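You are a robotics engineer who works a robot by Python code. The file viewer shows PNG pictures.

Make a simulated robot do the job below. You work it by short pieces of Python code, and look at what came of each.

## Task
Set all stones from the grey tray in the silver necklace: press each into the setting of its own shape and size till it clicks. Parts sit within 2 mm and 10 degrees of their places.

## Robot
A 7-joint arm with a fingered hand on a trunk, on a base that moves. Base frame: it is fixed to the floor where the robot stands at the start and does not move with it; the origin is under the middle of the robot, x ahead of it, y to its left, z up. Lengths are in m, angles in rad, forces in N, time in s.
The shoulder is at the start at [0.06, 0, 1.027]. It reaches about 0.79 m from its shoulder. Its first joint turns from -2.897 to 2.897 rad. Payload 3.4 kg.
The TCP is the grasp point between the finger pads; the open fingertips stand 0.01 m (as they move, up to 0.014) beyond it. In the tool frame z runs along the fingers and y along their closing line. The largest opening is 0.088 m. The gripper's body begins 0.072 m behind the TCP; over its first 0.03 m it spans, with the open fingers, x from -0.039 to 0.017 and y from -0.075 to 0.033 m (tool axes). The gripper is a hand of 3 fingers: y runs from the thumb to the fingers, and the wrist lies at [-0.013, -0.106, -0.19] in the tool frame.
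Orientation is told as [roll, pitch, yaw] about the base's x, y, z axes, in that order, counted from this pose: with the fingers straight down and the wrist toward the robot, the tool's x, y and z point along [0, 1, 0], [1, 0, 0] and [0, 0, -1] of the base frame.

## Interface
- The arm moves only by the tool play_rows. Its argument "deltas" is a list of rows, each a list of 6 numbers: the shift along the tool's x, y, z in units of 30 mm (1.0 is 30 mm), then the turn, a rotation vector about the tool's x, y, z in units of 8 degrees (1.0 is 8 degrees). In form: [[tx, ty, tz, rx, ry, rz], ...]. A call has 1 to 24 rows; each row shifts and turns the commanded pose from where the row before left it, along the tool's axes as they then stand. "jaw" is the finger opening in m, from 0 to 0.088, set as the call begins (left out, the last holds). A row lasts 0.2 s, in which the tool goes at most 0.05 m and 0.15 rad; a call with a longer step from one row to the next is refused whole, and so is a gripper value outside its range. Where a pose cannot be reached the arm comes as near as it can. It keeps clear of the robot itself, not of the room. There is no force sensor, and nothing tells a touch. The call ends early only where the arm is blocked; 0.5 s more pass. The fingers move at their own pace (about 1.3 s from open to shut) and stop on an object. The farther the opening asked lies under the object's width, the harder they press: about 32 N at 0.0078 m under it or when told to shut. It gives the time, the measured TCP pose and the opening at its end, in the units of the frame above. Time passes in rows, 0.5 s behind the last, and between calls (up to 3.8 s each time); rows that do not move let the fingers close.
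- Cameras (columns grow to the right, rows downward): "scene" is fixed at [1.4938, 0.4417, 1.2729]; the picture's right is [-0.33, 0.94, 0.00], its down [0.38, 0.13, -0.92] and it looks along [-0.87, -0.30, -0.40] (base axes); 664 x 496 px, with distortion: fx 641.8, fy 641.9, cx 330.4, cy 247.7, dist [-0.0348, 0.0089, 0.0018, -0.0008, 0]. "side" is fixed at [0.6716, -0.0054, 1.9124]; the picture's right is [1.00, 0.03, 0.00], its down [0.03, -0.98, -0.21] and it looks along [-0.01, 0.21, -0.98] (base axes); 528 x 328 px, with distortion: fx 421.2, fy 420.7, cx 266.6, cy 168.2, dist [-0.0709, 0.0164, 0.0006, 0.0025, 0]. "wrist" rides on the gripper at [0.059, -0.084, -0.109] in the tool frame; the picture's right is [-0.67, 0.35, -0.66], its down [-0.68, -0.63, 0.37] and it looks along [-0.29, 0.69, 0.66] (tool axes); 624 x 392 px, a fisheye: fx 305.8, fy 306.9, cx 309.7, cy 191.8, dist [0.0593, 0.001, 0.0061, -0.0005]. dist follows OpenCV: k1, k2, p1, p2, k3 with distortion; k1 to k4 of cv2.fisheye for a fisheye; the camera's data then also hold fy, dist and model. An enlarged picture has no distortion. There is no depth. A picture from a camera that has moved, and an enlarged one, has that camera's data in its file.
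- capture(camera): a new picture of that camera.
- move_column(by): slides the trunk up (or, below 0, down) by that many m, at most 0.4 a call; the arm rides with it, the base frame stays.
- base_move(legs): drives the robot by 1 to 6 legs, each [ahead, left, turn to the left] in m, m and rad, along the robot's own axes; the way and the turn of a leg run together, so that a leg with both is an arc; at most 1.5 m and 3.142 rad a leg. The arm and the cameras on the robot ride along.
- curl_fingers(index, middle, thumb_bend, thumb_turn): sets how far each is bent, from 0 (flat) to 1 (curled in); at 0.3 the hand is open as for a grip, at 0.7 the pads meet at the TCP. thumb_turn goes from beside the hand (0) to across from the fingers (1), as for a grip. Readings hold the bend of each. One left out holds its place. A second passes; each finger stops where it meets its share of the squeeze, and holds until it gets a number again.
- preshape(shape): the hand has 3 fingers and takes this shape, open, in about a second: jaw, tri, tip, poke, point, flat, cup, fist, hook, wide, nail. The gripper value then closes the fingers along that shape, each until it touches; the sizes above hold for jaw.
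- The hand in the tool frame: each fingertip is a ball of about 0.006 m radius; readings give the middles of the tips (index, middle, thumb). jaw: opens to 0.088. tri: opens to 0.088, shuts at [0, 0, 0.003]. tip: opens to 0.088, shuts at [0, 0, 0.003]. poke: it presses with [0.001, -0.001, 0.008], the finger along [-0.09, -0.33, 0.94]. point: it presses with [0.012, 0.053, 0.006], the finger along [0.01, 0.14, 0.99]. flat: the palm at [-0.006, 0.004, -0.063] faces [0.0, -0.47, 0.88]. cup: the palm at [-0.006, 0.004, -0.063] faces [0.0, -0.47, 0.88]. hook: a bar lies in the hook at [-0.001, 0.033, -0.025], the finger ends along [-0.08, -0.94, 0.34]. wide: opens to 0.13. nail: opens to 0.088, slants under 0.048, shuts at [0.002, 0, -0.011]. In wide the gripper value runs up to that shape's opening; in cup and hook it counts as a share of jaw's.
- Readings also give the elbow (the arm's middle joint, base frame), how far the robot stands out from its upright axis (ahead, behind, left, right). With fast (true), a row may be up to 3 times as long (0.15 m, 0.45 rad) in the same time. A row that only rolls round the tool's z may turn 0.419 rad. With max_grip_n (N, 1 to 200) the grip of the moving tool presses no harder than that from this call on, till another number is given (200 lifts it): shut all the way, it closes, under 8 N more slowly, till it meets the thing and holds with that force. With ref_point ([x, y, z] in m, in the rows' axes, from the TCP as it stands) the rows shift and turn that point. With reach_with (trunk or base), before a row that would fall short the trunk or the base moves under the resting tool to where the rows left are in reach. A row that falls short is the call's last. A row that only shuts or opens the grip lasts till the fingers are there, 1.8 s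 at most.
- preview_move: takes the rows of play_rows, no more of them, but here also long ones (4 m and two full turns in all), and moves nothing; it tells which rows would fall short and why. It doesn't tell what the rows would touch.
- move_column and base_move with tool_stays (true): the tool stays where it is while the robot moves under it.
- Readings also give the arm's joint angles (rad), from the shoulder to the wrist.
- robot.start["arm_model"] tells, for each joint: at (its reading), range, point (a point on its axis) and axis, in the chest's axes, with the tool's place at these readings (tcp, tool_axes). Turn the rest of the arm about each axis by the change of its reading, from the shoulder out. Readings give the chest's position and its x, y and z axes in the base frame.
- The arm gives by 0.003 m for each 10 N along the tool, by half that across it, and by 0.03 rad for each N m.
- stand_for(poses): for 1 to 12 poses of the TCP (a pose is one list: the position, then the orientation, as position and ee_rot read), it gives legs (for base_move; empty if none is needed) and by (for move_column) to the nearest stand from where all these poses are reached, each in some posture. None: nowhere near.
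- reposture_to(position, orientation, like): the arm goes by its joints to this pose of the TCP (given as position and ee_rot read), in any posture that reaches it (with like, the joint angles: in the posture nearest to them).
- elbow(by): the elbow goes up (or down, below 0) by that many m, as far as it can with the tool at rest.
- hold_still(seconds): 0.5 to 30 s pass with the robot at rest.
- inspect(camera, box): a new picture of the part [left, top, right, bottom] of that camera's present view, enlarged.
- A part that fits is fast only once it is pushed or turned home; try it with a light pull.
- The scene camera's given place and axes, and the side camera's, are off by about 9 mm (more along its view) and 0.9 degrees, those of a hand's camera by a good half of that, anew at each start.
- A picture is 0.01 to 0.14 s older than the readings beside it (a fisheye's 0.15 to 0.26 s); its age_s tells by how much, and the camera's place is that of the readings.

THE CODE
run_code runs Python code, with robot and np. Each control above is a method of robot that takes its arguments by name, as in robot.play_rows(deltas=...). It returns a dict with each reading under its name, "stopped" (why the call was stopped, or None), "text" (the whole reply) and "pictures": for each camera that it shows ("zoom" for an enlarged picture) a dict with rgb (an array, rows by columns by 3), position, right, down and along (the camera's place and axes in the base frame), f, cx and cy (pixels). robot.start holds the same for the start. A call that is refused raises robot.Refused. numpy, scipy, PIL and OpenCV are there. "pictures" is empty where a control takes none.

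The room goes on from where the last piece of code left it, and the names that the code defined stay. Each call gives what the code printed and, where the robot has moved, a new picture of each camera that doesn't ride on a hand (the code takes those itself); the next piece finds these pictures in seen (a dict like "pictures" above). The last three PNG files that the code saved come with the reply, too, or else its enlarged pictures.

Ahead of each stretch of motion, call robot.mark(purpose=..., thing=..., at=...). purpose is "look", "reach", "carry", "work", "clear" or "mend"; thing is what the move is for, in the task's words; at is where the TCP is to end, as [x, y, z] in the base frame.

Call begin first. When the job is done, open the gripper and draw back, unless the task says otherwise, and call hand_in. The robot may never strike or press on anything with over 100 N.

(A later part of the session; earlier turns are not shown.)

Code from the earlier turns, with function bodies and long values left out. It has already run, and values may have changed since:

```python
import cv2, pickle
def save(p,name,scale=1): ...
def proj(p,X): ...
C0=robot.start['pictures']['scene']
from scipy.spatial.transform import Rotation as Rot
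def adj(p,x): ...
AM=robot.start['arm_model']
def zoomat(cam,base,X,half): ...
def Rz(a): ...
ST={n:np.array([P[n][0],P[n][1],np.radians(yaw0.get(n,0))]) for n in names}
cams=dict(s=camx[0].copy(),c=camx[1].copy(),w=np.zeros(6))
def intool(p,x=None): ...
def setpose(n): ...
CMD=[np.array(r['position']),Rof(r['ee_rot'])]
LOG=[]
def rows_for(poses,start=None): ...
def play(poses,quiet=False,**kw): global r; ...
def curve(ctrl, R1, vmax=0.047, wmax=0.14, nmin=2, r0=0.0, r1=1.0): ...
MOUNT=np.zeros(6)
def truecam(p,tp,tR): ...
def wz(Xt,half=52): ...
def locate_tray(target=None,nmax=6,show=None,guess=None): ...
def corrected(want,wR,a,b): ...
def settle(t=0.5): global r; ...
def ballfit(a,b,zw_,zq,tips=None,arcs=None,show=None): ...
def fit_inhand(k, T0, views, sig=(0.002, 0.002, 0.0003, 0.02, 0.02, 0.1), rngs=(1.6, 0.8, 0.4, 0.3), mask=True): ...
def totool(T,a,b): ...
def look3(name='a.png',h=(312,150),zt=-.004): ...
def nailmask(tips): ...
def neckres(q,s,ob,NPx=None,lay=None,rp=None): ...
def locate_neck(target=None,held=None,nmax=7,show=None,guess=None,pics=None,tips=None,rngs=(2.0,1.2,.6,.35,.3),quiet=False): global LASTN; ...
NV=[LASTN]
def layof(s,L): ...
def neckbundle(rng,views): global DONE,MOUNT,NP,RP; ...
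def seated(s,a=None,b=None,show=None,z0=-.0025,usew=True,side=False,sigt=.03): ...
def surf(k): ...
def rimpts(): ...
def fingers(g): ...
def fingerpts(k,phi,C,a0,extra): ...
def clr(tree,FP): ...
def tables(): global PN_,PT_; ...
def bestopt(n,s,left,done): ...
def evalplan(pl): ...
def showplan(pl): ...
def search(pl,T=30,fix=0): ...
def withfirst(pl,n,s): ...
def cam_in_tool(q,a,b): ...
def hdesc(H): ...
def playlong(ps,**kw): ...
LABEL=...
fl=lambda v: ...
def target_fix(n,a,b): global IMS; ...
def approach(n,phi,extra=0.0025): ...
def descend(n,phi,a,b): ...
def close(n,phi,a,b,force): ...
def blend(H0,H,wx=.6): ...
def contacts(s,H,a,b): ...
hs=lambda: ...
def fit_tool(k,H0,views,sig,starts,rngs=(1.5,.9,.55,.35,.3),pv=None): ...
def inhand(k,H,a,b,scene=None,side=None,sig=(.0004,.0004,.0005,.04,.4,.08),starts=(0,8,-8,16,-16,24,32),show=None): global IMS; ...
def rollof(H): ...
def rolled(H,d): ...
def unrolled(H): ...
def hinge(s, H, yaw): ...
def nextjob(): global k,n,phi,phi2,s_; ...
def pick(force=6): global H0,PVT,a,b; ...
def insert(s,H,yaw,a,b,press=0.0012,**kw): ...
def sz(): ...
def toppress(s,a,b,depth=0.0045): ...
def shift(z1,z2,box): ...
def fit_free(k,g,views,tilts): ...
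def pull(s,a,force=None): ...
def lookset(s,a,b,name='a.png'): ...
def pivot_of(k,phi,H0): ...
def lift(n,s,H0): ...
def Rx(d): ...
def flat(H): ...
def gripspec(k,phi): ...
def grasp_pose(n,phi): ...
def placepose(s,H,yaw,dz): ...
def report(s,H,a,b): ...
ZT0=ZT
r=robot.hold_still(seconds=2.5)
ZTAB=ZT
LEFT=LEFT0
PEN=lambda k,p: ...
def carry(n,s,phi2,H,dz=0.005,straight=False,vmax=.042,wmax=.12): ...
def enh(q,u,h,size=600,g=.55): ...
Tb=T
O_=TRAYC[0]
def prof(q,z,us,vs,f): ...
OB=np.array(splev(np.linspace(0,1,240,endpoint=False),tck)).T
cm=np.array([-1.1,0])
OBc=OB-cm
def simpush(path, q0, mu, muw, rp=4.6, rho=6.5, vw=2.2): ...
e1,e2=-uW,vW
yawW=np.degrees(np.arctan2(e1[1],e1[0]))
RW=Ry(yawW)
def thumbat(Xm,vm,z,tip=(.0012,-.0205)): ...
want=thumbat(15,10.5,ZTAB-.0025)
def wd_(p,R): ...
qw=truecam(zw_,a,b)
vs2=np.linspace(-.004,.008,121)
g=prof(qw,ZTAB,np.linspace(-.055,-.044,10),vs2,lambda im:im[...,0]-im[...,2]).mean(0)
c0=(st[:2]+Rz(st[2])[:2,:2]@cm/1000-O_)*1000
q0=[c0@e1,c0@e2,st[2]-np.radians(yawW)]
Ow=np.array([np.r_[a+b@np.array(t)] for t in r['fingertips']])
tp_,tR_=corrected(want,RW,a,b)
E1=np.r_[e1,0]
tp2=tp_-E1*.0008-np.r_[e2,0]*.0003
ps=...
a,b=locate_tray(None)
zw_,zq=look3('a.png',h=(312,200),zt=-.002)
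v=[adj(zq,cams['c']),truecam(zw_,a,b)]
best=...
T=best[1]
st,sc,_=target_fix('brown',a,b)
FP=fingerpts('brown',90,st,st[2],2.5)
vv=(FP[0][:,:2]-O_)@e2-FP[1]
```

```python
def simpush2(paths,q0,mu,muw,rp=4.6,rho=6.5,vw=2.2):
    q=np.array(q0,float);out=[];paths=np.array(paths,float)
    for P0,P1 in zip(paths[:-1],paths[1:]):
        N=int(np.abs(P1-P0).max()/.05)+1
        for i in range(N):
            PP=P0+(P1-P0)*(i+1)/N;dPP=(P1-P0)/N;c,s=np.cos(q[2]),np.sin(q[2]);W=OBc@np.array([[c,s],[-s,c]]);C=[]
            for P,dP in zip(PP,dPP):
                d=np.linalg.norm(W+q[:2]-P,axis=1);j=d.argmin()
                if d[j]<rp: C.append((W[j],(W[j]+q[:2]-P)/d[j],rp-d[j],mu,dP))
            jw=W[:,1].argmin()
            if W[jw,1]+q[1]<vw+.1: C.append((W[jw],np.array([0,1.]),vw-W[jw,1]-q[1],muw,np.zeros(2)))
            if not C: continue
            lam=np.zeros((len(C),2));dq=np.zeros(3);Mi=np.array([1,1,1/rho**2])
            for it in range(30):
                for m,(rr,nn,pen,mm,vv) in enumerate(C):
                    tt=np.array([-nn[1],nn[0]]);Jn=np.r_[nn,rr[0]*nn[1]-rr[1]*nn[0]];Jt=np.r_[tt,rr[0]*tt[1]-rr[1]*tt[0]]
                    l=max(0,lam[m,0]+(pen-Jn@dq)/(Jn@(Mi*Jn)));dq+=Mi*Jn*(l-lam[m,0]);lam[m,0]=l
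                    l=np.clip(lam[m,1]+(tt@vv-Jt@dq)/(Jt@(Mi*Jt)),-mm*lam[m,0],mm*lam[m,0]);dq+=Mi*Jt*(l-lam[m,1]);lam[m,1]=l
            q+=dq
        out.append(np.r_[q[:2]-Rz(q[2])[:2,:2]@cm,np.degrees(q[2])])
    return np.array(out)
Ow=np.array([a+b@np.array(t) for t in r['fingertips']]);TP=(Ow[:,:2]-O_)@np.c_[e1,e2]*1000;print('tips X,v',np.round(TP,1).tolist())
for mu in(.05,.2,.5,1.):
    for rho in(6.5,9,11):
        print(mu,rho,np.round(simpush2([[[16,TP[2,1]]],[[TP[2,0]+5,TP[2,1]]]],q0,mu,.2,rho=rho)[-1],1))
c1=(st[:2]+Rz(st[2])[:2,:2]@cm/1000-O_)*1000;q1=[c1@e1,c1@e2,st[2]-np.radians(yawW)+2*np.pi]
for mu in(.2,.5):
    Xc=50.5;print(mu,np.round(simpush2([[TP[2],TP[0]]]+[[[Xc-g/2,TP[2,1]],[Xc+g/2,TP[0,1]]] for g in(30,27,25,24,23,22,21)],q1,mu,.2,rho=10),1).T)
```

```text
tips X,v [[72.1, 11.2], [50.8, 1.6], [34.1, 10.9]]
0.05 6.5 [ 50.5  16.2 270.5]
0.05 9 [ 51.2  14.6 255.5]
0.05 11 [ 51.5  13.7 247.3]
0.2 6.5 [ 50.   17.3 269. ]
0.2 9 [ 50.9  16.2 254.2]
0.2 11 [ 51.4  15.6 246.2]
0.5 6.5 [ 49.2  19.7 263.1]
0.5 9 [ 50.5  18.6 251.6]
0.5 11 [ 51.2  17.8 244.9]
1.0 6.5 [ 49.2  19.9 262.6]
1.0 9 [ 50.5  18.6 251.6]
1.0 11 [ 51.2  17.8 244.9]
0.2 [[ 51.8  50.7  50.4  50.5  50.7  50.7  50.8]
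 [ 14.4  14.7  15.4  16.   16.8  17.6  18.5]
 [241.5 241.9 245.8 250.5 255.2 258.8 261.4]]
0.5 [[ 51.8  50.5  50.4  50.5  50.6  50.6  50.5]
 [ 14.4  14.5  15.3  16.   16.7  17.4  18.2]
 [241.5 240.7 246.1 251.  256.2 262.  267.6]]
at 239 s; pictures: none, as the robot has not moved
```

```python
play([(CMD[0],CMD[1])],jaw=0.009,max_grip_n=3);settle()
a,b=locate_tray(None);print(r['finger_gap'],r['fingertips'])
zw_,zq=look3('a.png',h=(312,200),zt=-.002)
```

```text
t 240.7 pos [0.6656 0.2312 0.7988] err mm [-0.1  1.6  0.1] rot mrad [ 6. -1.  4.] gap 0.0112 tips [0.002, 0.0102, -0.0099] [0.0016, -0.014, -0.0122]  {"joints allow a turn about the tool's z of": [0.0, 0.0]}
tray fix: vision-reading mm [ 0.02 -0.19  0.27] mrad [0.2 0.  0.1] vision-cmd [-0.01  1.39  0.54] [ 6.  -0.9  3.9] {'pink1': 0.04}
0.0101 [[0.002, 0.0094, -0.0102], [-0.0077, -0.0028, -0.044], [0.0016, -0.014, -0.0122]]
at 241 s; pictures: scene, side, a.png
```

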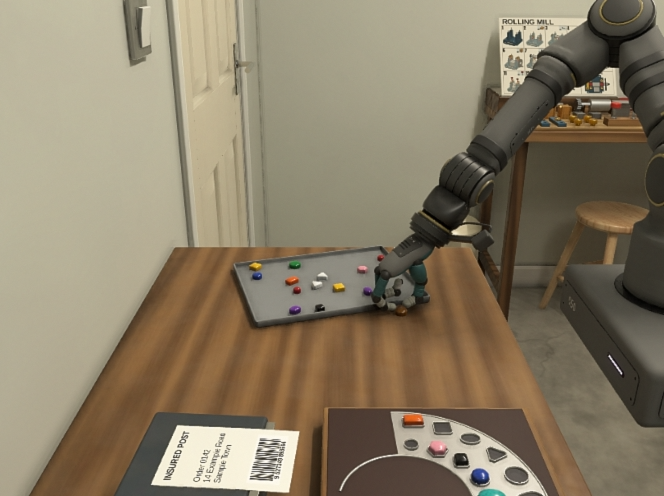

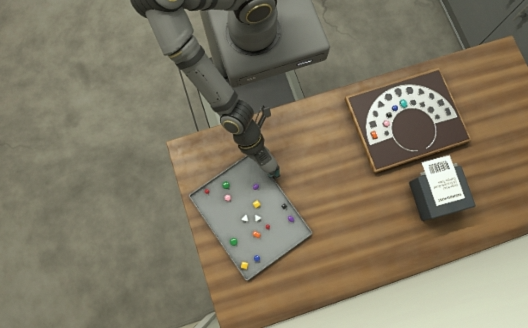

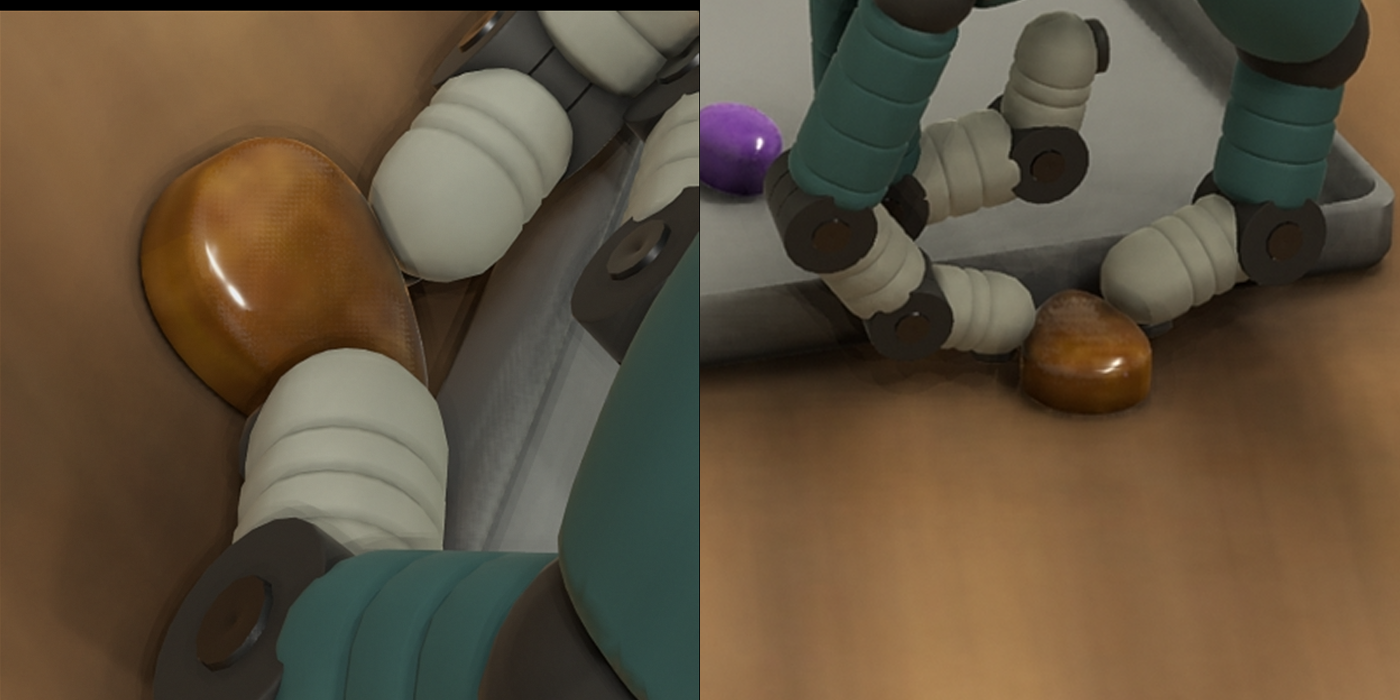

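```python
ZT=ZTAB
Hs=totool((np.r_[O_+e1*.0505+e2*.0175,ZT],Rz(np.radians(258+yawW))),a,b)
vw=[intool(zw_,MOUNT)]
best=None
for th in(250,258,266):
    ST['brown']=np.r_[O_+e1*.0505+e2*.0175,np.radians(th+yawW)]
    st,sc,Hn=target_fix('brown',a,b)
    if best is None or sc>best[0]: best=(sc,st,IMS[0],Hn)
ZT=ZT0;st=best[1];ST['brown']=st;save(best[2],'a.png')
print('in wall frame',np.round([(st[:2]-O_)@e1*1000,(st[:2]-O_)@e2*1000,np.degrees(st[2])-yawW],1),hdesc(best[3]))
FP=fingerpts('brown',90,st,st[2],2.5);vv=(FP[0][:,:2]-O_)@e2-FP[1];print('min v of fingers',vv.min())
Bf=ballfit(a,b,zw_,zq,arcs={0:((60,215),(-70,20)),2:((172,300),(130,260))},show='b.png');print(np.round((Bf-a)@b*1000,2))
So=OB@Rz(st[2])[:2,:2].T+st[:2]*1000
for B_ in Bf: d=np.linalg.norm(So-B_[:2]*1000,axis=1);print('ball to wall of stone',d.min().round(2),'height',round((B_[2]-ZTAB)*1000,2))
```

```text
target brown shift mm/deg [-0.42 -0.41  4.08] [(172, 0.04)] 128
target brown shift mm/deg [-0.4  -0.48 -2.33] [(170, 0.03)] 131
target brown shift mm/deg [-0.37 -0.55 -8.95] [(166, 0.04)] 129
in wall frame [ 50.6  16.9 255.7] pivot mm [ 6.85 -2.56 -6.32] base z -1.82 roll 0.1 pitch -0.1 yaw -104.7
min v of fingers 0.0039127071268623866
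[[  2.43   9.68 -10.33]
 [  1.87 -13.4  -11.45]]
ball to wall of stone 4.8 height 8.49
ball to wall of stone 3.62 height 9.64
at 241 s; pictures: a.png, b.png
```

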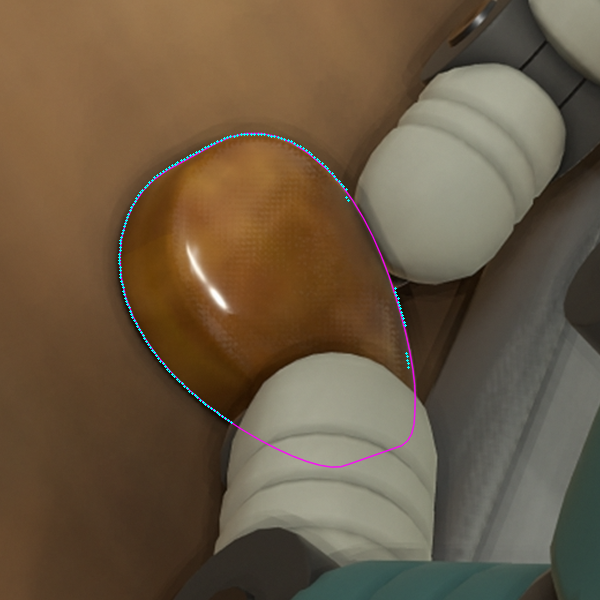

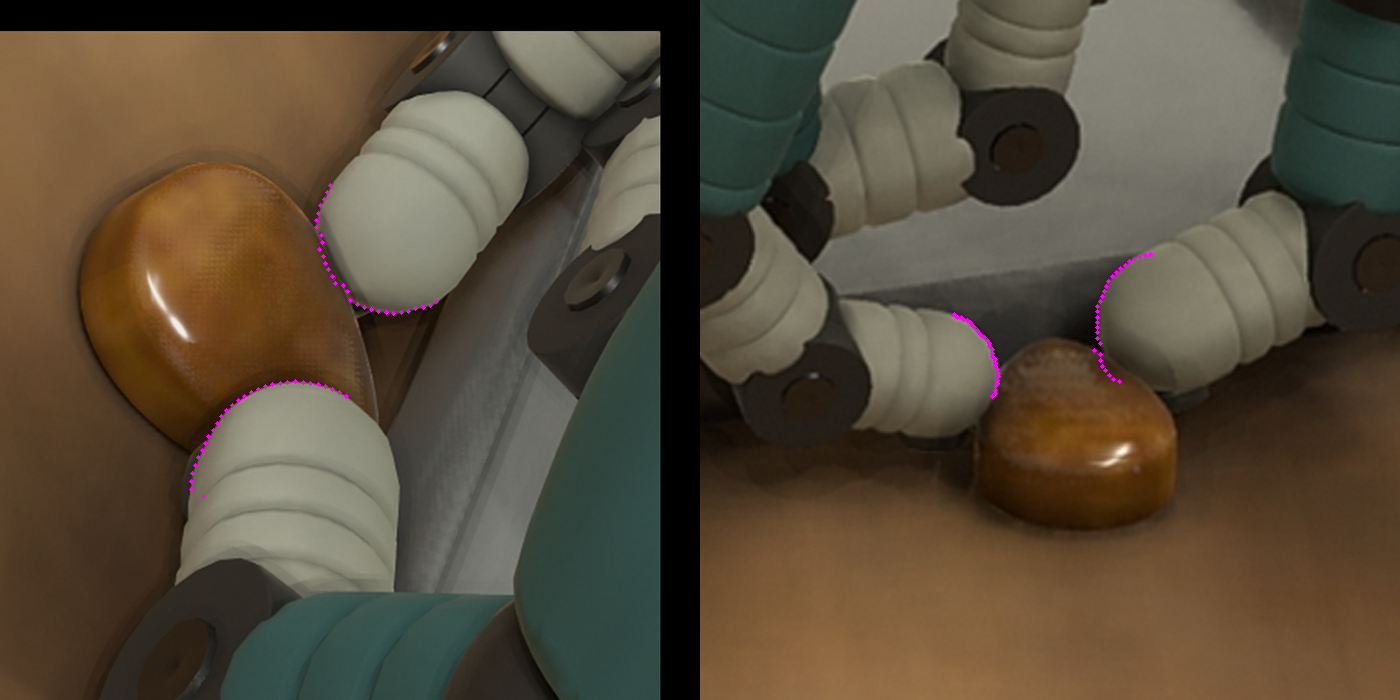

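```python
for v_ in NV:
    h=v_.get('held');print(v_['r']['time_s'],v_['r']['finger_gap'],h[0] if h else None,hdesc(h[1]) if h else '',v_['r']['fingertips'][0],v_['r']['fingertips'][2])
for nm in('H3','H4','HELD','TB'):
    try: print(nm,hdesc(globals()[nm]))
    except Exception as e: print(nm,str(globals()[nm])[:200])
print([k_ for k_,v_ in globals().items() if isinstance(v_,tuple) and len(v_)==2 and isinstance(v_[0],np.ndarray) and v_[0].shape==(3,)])
for l in LOG[-50:-12]: print(l[2]['time_s'],np.round(l[0],4),l[2]['finger_gap'],l[2]['fingertips'][0],l[2]['fingertips'][2])
```

```text
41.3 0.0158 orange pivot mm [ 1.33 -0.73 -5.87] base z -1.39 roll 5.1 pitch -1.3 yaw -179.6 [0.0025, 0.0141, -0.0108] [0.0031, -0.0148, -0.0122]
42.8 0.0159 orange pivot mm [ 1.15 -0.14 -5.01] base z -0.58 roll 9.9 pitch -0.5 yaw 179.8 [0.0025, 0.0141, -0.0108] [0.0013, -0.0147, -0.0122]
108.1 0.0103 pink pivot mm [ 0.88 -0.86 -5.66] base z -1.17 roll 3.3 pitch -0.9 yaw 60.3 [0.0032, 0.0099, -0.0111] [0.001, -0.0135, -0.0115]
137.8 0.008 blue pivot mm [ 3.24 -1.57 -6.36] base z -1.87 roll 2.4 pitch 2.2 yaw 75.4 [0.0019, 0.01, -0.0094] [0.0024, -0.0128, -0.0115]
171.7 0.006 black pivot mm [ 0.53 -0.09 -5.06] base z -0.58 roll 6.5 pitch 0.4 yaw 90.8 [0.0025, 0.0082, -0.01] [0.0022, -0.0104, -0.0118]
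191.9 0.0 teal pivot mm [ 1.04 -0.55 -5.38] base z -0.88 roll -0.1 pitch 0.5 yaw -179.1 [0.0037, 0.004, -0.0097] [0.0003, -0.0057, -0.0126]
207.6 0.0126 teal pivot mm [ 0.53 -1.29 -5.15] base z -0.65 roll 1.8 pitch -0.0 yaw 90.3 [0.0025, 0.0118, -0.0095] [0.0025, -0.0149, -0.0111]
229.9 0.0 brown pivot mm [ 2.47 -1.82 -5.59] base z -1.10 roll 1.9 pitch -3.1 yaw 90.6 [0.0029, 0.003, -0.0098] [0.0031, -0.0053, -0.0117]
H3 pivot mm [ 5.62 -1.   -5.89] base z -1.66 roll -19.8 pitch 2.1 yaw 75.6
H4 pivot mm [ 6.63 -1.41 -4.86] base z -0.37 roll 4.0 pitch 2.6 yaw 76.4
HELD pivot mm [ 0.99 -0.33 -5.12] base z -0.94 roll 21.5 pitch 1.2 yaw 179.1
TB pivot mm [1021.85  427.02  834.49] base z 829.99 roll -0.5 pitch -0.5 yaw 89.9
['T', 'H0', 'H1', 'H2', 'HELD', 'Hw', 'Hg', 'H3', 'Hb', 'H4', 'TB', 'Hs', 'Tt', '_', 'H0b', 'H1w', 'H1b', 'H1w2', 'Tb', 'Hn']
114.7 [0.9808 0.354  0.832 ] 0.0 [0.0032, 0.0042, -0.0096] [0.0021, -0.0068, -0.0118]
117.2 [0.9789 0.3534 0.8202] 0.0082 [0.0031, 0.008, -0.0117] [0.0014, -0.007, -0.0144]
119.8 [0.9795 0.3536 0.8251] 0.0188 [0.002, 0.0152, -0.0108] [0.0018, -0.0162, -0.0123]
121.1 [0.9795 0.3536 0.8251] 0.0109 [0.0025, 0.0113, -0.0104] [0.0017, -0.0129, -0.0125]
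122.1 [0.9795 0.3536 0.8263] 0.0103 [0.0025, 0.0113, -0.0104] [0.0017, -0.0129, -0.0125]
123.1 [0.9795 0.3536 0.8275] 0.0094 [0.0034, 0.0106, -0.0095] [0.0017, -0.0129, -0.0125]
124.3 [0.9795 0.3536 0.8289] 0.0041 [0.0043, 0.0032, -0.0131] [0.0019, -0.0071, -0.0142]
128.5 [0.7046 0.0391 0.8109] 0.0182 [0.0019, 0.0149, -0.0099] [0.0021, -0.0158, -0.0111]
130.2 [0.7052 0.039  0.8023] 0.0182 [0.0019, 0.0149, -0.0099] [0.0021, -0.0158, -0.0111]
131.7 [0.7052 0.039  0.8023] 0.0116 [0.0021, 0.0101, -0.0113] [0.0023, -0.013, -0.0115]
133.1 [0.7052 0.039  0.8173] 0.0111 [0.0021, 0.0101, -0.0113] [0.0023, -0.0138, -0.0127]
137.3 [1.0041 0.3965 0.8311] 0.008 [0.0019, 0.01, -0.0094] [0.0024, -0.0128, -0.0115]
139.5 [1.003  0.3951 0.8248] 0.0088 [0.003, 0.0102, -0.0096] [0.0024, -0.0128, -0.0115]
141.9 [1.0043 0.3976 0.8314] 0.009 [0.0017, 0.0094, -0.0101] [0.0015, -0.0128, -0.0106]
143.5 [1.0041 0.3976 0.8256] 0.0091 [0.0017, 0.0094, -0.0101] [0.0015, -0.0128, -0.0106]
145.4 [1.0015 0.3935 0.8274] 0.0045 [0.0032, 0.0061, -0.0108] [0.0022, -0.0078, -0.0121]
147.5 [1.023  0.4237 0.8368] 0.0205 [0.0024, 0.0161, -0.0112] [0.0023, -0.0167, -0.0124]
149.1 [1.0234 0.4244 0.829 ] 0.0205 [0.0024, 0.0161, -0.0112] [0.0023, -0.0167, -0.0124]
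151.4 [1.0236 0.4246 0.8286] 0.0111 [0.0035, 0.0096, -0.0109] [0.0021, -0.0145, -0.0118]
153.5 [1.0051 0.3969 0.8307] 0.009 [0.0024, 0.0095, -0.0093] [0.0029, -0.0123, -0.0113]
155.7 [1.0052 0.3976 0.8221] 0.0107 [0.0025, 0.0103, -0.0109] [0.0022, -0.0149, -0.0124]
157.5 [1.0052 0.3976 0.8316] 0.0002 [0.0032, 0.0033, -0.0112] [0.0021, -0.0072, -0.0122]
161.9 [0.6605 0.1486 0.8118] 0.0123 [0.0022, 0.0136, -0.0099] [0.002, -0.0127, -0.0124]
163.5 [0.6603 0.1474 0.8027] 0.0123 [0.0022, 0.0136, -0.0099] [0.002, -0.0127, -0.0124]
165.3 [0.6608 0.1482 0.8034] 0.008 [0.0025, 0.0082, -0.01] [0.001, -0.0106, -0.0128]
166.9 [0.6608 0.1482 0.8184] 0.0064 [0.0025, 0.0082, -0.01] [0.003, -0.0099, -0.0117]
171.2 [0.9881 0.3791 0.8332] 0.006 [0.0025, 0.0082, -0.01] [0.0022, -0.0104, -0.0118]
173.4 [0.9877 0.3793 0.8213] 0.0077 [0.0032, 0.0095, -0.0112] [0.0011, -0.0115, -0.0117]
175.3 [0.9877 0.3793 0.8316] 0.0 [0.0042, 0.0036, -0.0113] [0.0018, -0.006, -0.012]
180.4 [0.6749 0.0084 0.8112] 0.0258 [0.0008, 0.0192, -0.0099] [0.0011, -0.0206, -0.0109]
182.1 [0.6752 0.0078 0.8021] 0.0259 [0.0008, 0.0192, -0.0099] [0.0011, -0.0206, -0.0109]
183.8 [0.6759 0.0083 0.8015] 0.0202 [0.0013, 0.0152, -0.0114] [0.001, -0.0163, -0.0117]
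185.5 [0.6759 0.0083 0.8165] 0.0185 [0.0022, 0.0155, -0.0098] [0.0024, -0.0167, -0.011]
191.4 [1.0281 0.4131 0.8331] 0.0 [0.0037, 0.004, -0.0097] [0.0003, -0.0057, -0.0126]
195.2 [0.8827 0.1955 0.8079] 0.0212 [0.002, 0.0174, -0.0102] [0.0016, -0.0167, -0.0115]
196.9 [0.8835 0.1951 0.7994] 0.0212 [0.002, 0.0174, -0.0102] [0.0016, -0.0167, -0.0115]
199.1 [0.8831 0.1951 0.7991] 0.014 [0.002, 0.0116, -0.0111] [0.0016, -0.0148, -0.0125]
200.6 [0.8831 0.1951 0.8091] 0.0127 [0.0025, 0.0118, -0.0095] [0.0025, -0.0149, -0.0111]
at 241 s; pictures: none, as the robot has not moved
```

```python
ZT=ZTAB;GOV=(0.0011,-0.0023,None);phi=90;phi2=90;n='brown';k='brown';s_='drop'
want,wR,wd=grasp_pose(n,phi);ZT=ZT0
tp_,tR_=corrected(want,wR,a,b);print(np.round((tp_-CMD[0])*1000,1),np.degrees(Rot.from_matrix(tR_@CMD[1].T).as_rotvec()))
ps=[(CMD[0],CMD[1])]+curve([tp_],tR_,vmax=.004,wmax=.09,nmin=4,r0=.1)
print(robot.preview_move(deltas=rows_for(ps))['text'][:100])
robot.mark(purpose='mend',thing='brown stone',at=fl(want))
play(ps,jaw=0.0195,max_grip_n=6);settle()
def tablefix(n):
    global ZT,LEFT
    a,b=locate_tray(None);ZT=ZTAB;st,sc,H=target_fix(n,a,b);ZT=ZT0;print(hdesc(H));return a,b,st,H
a,b,st,H=tablefix(n);save(IMS[0],'b.png')
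ZT=ZTAB;ST[n]=st;want,wR,wd=grasp_pose(n,phi);ZT=ZT0;print('to go in tool',np.round(b.T@(want-a)*1000,2),np.round(np.degrees(Rot.from_matrix(wR@b.T).as_rotvec()),1))
zw_,zq=look3('a.png',h=(312,200),zt=-.002)
```

```text
[ 5.7  6.5 -0.5] [ -0.1167   0.0713 -14.6689]
every row is in reach
fingertips at the last pose, as now bent (base frame): [[0.677, 0.23, 0.808], 
t 243.5 pos [0.6726 0.2363 0.7999] err mm [1.2 0.2 1.6] rot mrad [ 3. -0. -1.] gap 0.02 tips [0.0017, 0.0163, -0.0095] [0.0012, -0.017, -0.0121]  {"joints allow a turn about the tool's z of": [5.76, -0.175]}
tray fix: vision-reading mm [-1.2   0.88 -1.33] mrad [ 0.9 -0.6 -1. ] vision-cmd [0.12 1.15 0.3 ] [ 3.9 -2.   2.8] {'black2': 0.07, 'green1': 0.03, 'purple2': 0.02}
target brown shift mm/deg [ 0.32 -0.04  0.17] [(152, 0.04)] 118
pivot mm [-1.53 -0.5  -7.04] base z -2.54 roll -0.1 pitch 0.1 yaw -89.8
to go in tool [ 0.26 -0.12 -0.24] [ 0.1 -0.   0.2]
at 244 s; pictures: scene, side, b.png, a.png
```

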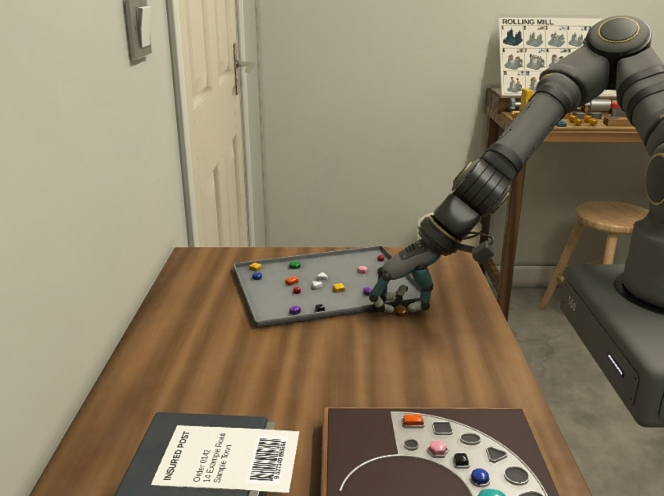

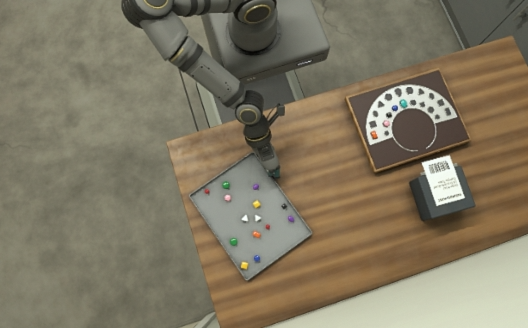

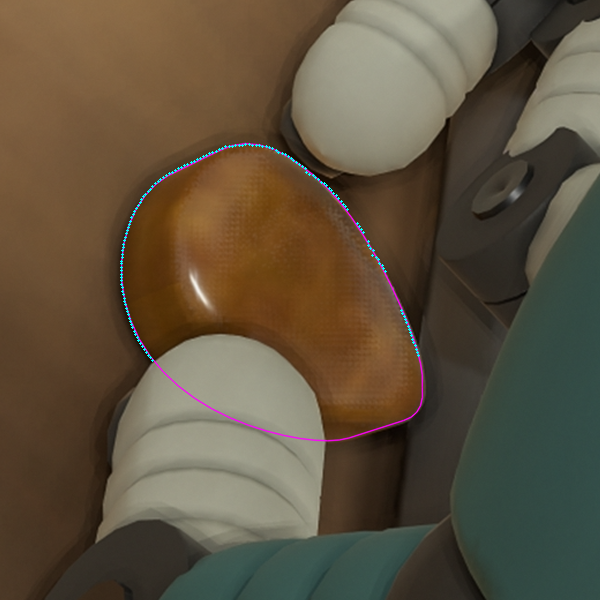

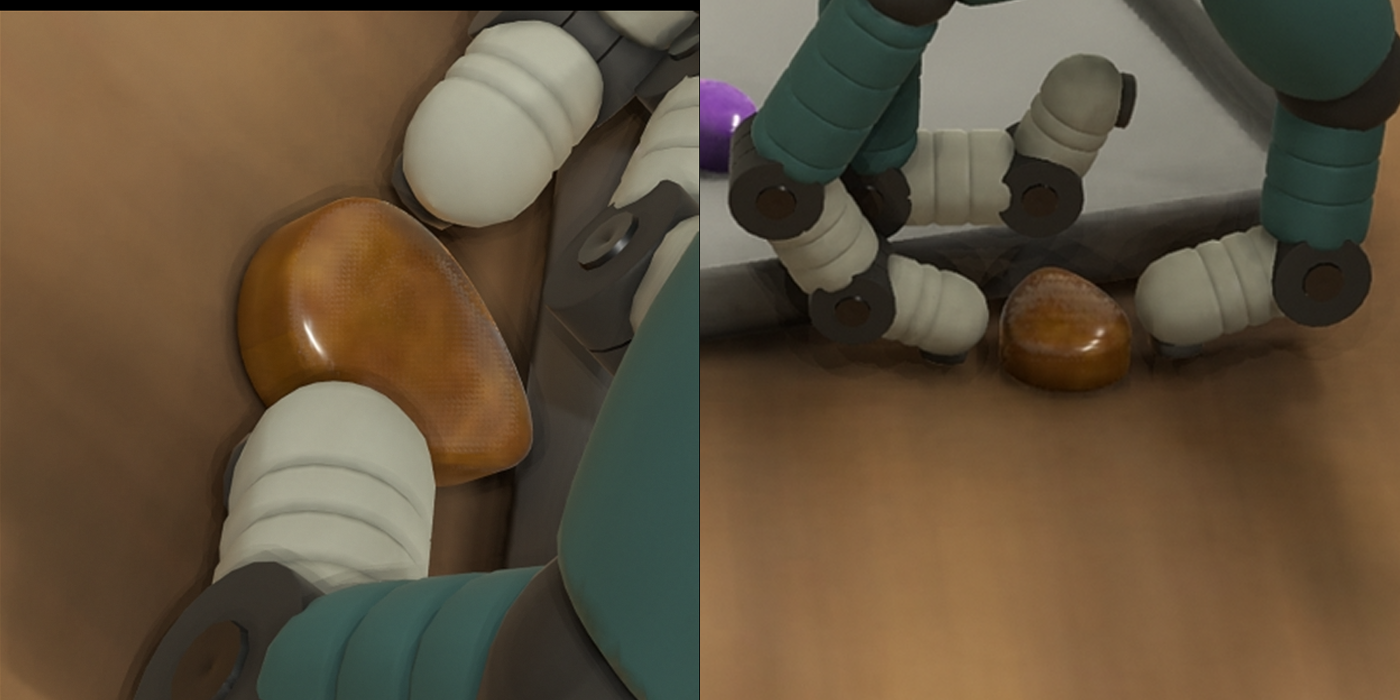

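```python
def sideview(a,b,h=95,size=900):
    X=a+b@np.array([.002,-.001,-.006]);zq=zoomat('scene',adj(C0,cams['c']),X,(55,41));q=adj(zq,cams['c']);u=proj(q,X)[0]
    return enh(q,u,h,size,.6)[size//4:size*3//4],zq
sv0,_=sideview(a,b)
play([(CMD[0],CMD[1])],jaw=0.0,max_grip_n=6);settle();print(r['finger_gap'],r['fingertips'])
a,b,st,H0=tablefix(n);PVT=pivot_of(k,phi,H0)
sv1,zq=sideview(a,b);save(np.vstack([sv0,sv1]),'a.png');save(IMS[0],'b.png')
```

```text
t 245.2 pos [0.6726 0.2364 0.8004] err mm [1.2 0.3 2.1] rot mrad [ 3. -1.  4.] gap 0.0134 tips [0.0037, 0.0108, -0.0111] [0.0022, -0.0142, -0.0124]  {"joints allow a turn about the tool's z of": [5.76, -0.175]}
0.013 [[0.0037, 0.0108, -0.0111], [-0.0066, -0.0026, -0.0473], [0.0022, -0.0142, -0.0124]]
tray fix: vision-reading mm [0.03 0.42 0.23] mrad [ 0.4 -0.6 -0.5] vision-cmd [-0.05  1.39  0.96] [ 3.4 -1.9  3.4] {'black2': 0.07, 'green1': 0.04, 'purple2': 0.03}
target brown shift mm/deg [ 0.5   1.03 -0.73] [(105, 0.03)] 83
pivot mm [-0.6  -0.96 -6.38] base z -1.88 roll -0.1 pitch 0.1 yaw -90.5
at 246 s; pictures: scene, side, a.png, b.png
```

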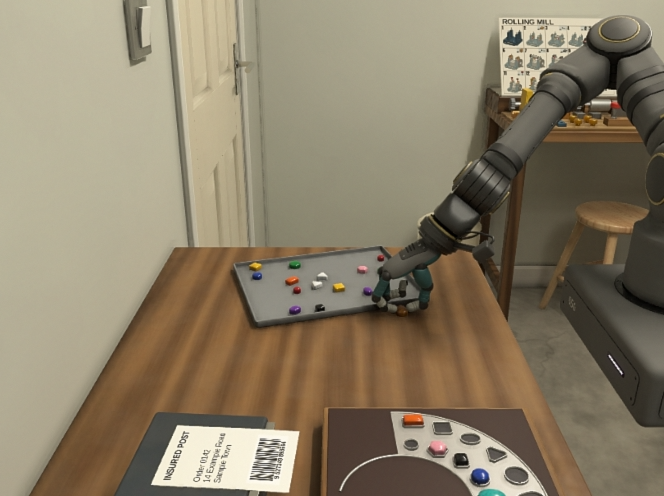

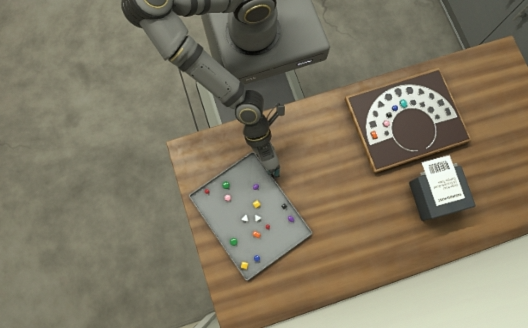

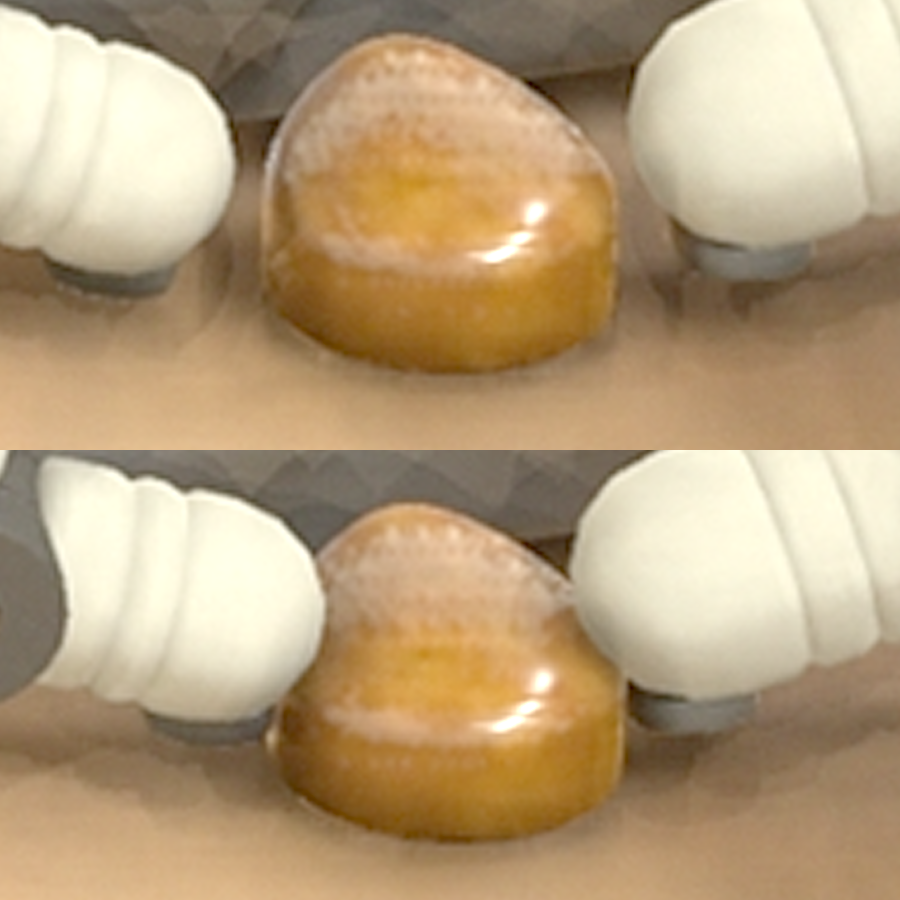

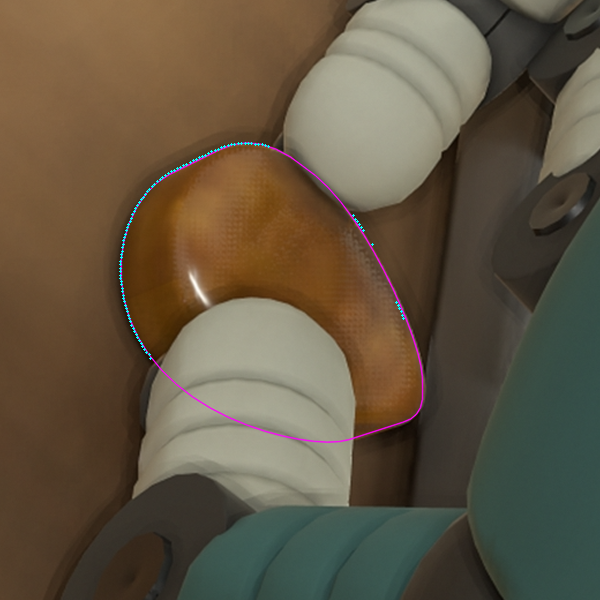

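```python
zw1=wz(np.array([.002,0,-.004]))
Bf=ballfit(a,b,zw1,zq,arcs={0:((100,215),(-90,-5)),2:((172,300),(190,280))},show='b.png');Bt=(Bf-a)@b;print('balls',np.round(Bt*1000,2),'widest x',(H0[0]+H0[1]@[-.0032,0,0])[0]*1000)
def nailell(c,ax=.004,ay=.00325): 
    t=np.linspace(0,2*np.pi,48);return c+np.c_[ax*np.cos(t),ay*np.sin(t),0*t]
ims=[]
for q,h in((intool(zw1,MOUNT),110),):
    for i in(0,1):
        c=Bt[i]+[0,0,(.0062,.0070)[i]];u=proj(q,c)[0];im=enh(q,u,h,600,.5).copy()
        for e in (proj(q,nailell(c))-u+h)*300/h: cv2.circle(im,(int(e[0]),int(e[1])),2,(255,0,255),-1)
        ims.append(im)
q=cam_in_tool(adj(zq,cams['c']),a,b);ims2=[]
for i in(0,1):
    c=Bt[i]+[0,0,(.0062,.0070)[i]];u=proj(q,c)[0];h=35;im=enh(q,u,h,600,.5).copy()
    for e in (proj(q,nailell(c))-u+h)*300/h: cv2.circle(im,(int(e[0]),int(e[1])),2,(255,0,255),-1)
    ims2.append(im)
save(np.vstack([np.hstack(ims),np.hstack(ims2)]),'a.png')
```

```text
balls [[  2.86  11.92 -10.79]
 [  2.13 -13.51 -11.92]] widest x 2.607183695593815
at 246 s; pictures: b.png, a.png
```

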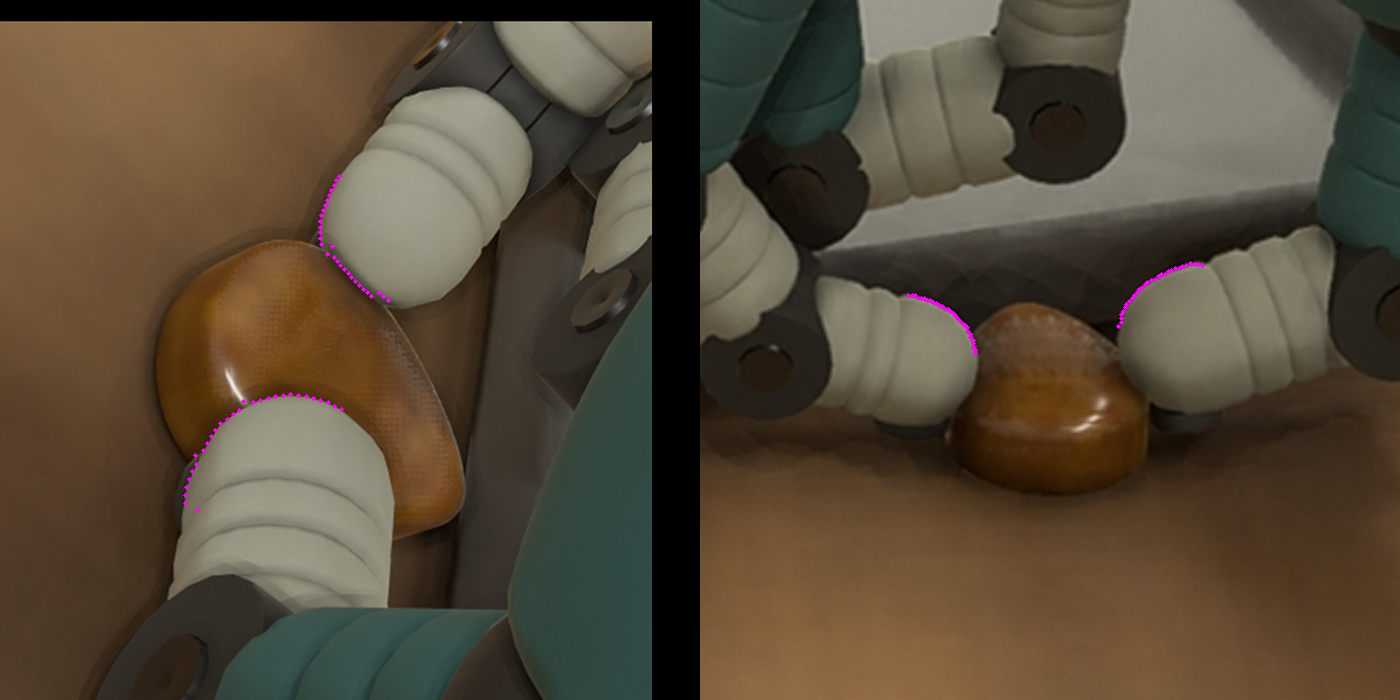

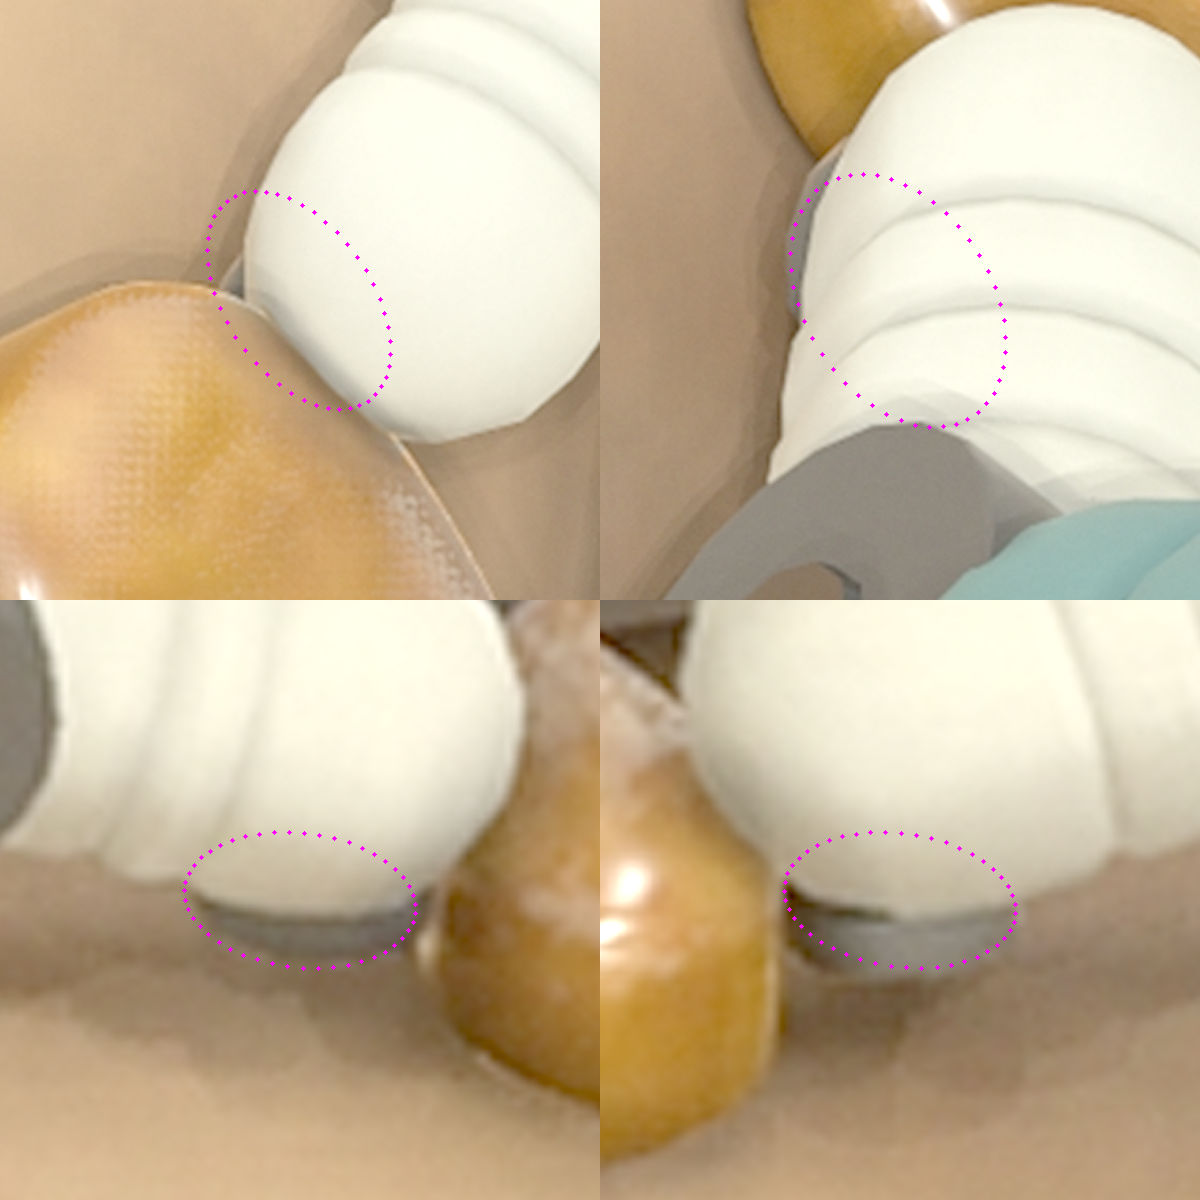

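```python
robot.mark(purpose='carry',thing=LABEL[k],at=fl(setpose(s_)[0]))
play([(CMD[0]+np.r_[e2*dv,dz],CMD[1]) for dv,dz in((0,.003),(.002,.010),(.004,.015))],max_grip_n=12);settle();print(r['finger_gap'],r['fingertips'],r['joint angles'])
a,b=locate_tray(None)
H1=inhand(k,H0,a,b,scene=cams['c'],sig=(.001,.001,.001,.1,.4,.08),starts=(0,10,-10,20),show='b.png')
H1w=inhand(k,H1,a,b,sig=(.001,.0003,.001,.06,.3,.08),starts=(0,))
sv2,zq=sideview(a,b);save(np.vstack([sv1,sv2]),'a.png')
```

```text
t 246.8 pos [0.6748 0.2402 0.8122] err mm [ 0.2  1.6 -1.1] rot mrad [2. 1. 4.] gap 0.0108 tips [0.0041, 0.011, -0.0097] [0.002, -0.0132, -0.0103]  {"joints allow a turn about the tool's z of": [6.283, -0.175]}
0.0108 [[0.004, 0.0107, -0.0103], [-0.0065, -0.0024, -0.0488], [0.002, -0.0132, -0.0103]] [1.597, 0.956, 1.325, 2.435, 1.096, -0.546, -1.948]
tray fix: vision-reading mm [-0.68  0.25  0.95] mrad [-0.  -0.  -0.1] vision-cmd [-0.33  1.79 -0.02] [ 2.9 -1.3  3.8] {'green1': 0.03, 'purple2': 0.02}
in hand: pivot mm [ 0.18 -0.56 -5.04] base z -0.54 roll -0.3 pitch 1.9 yaw -89.0 pivot shift [0.78 0.34 1.33] [(123, 0.03), (52, 0.03)] 127
in hand: pivot mm [ 0.16 -0.53 -4.93] base z -0.43 roll -1.7 pitch 1.4 yaw -87.9 pivot shift [-0.07 -0.01  0.08] [(123, 0.02)] 99
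at 247 s; pictures: scene, side, b.png, a.png
```

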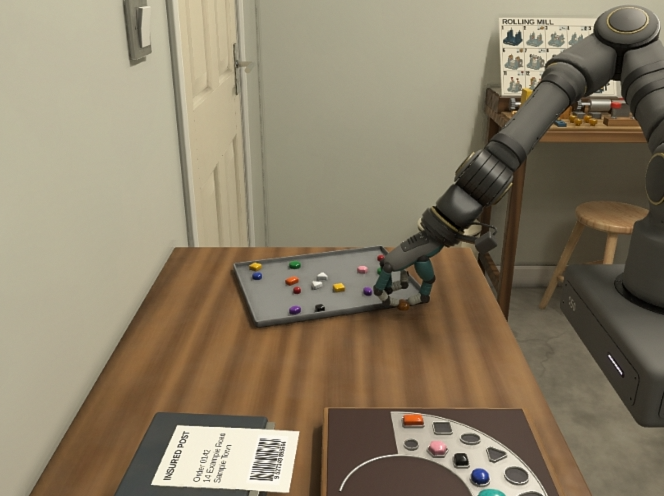

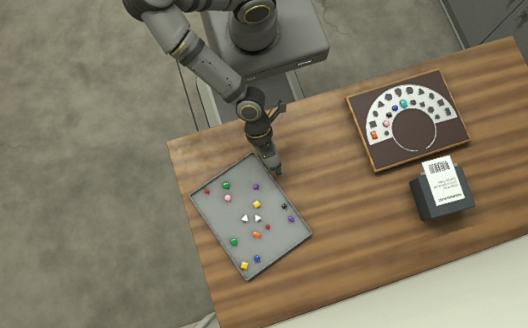

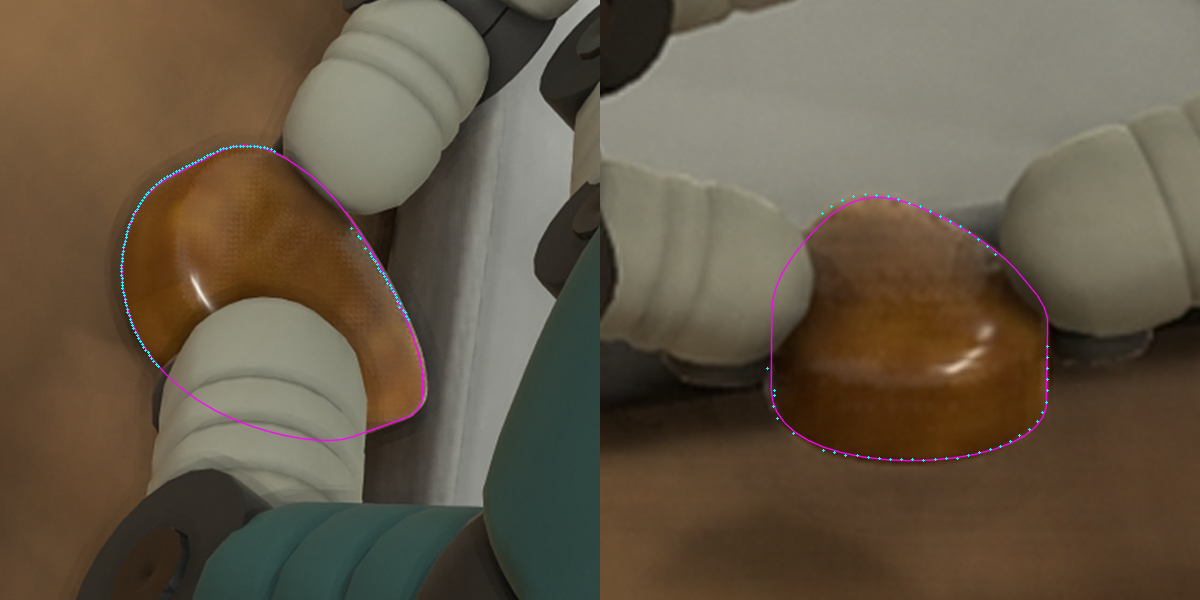

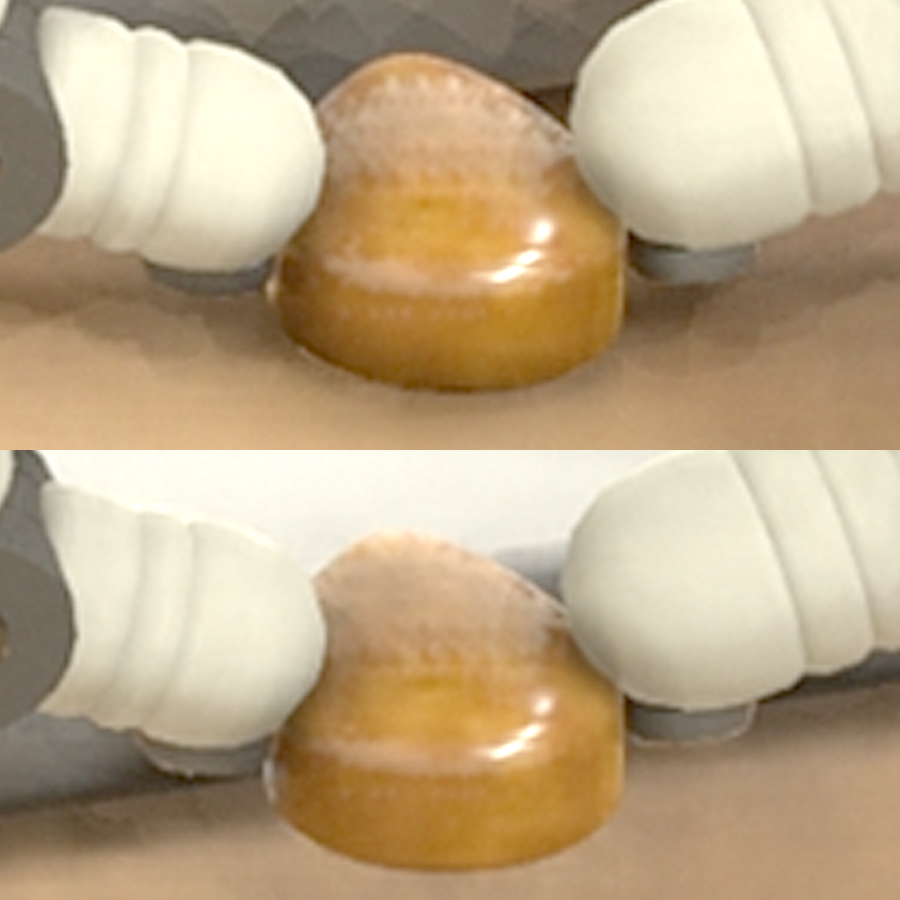

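```python
r=robot.hold_still(seconds=1.5);print(r['time_s'],r['finger_gap'],r['fingertips'])
a,b=locate_tray(None)
H1b=inhand(k,H1,a,b,scene=cams['c'],sig=(.001,.001,.001,.1,.4,.08),starts=(0,10,-10),show='b.png')
H1w2=inhand(k,H1,a,b,sig=(.001,.0003,.001,.06,.3,.08),starts=(0,))
sv3,zq=sideview(a,b);save(np.vstack([sv2,sv3]),'a.png')
```

```text
248.8 0.0108 [[0.004, 0.0107, -0.0103], [-0.0065, -0.0024, -0.0488], [0.002, -0.0132, -0.0103]]
tray fix: vision-reading mm [-0.65  0.2   0.97] mrad [-0.2 -0.2 -0.3] vision-cmd [-0.31  1.74 -0.1 ] [ 2.8 -1.5  3.5] {'green1': 0.05, 'purple2': 0.03}
in hand: pivot mm [ 0.19 -0.62 -5.08] base z -0.58 roll -0.4 pitch 1.9 yaw -89.2 pivot shift [ 0.01 -0.05 -0.04] [(121, 0.03), (53, 0.06)] 129
in hand: pivot mm [ 0.16 -0.53 -4.93] base z -0.43 roll -1.7 pitch 1.3 yaw -87.8 pivot shift [-0.07 -0.01  0.07] [(122, 0.02)] 100
at 249 s; pictures: scene, side, b.png, a.png
```

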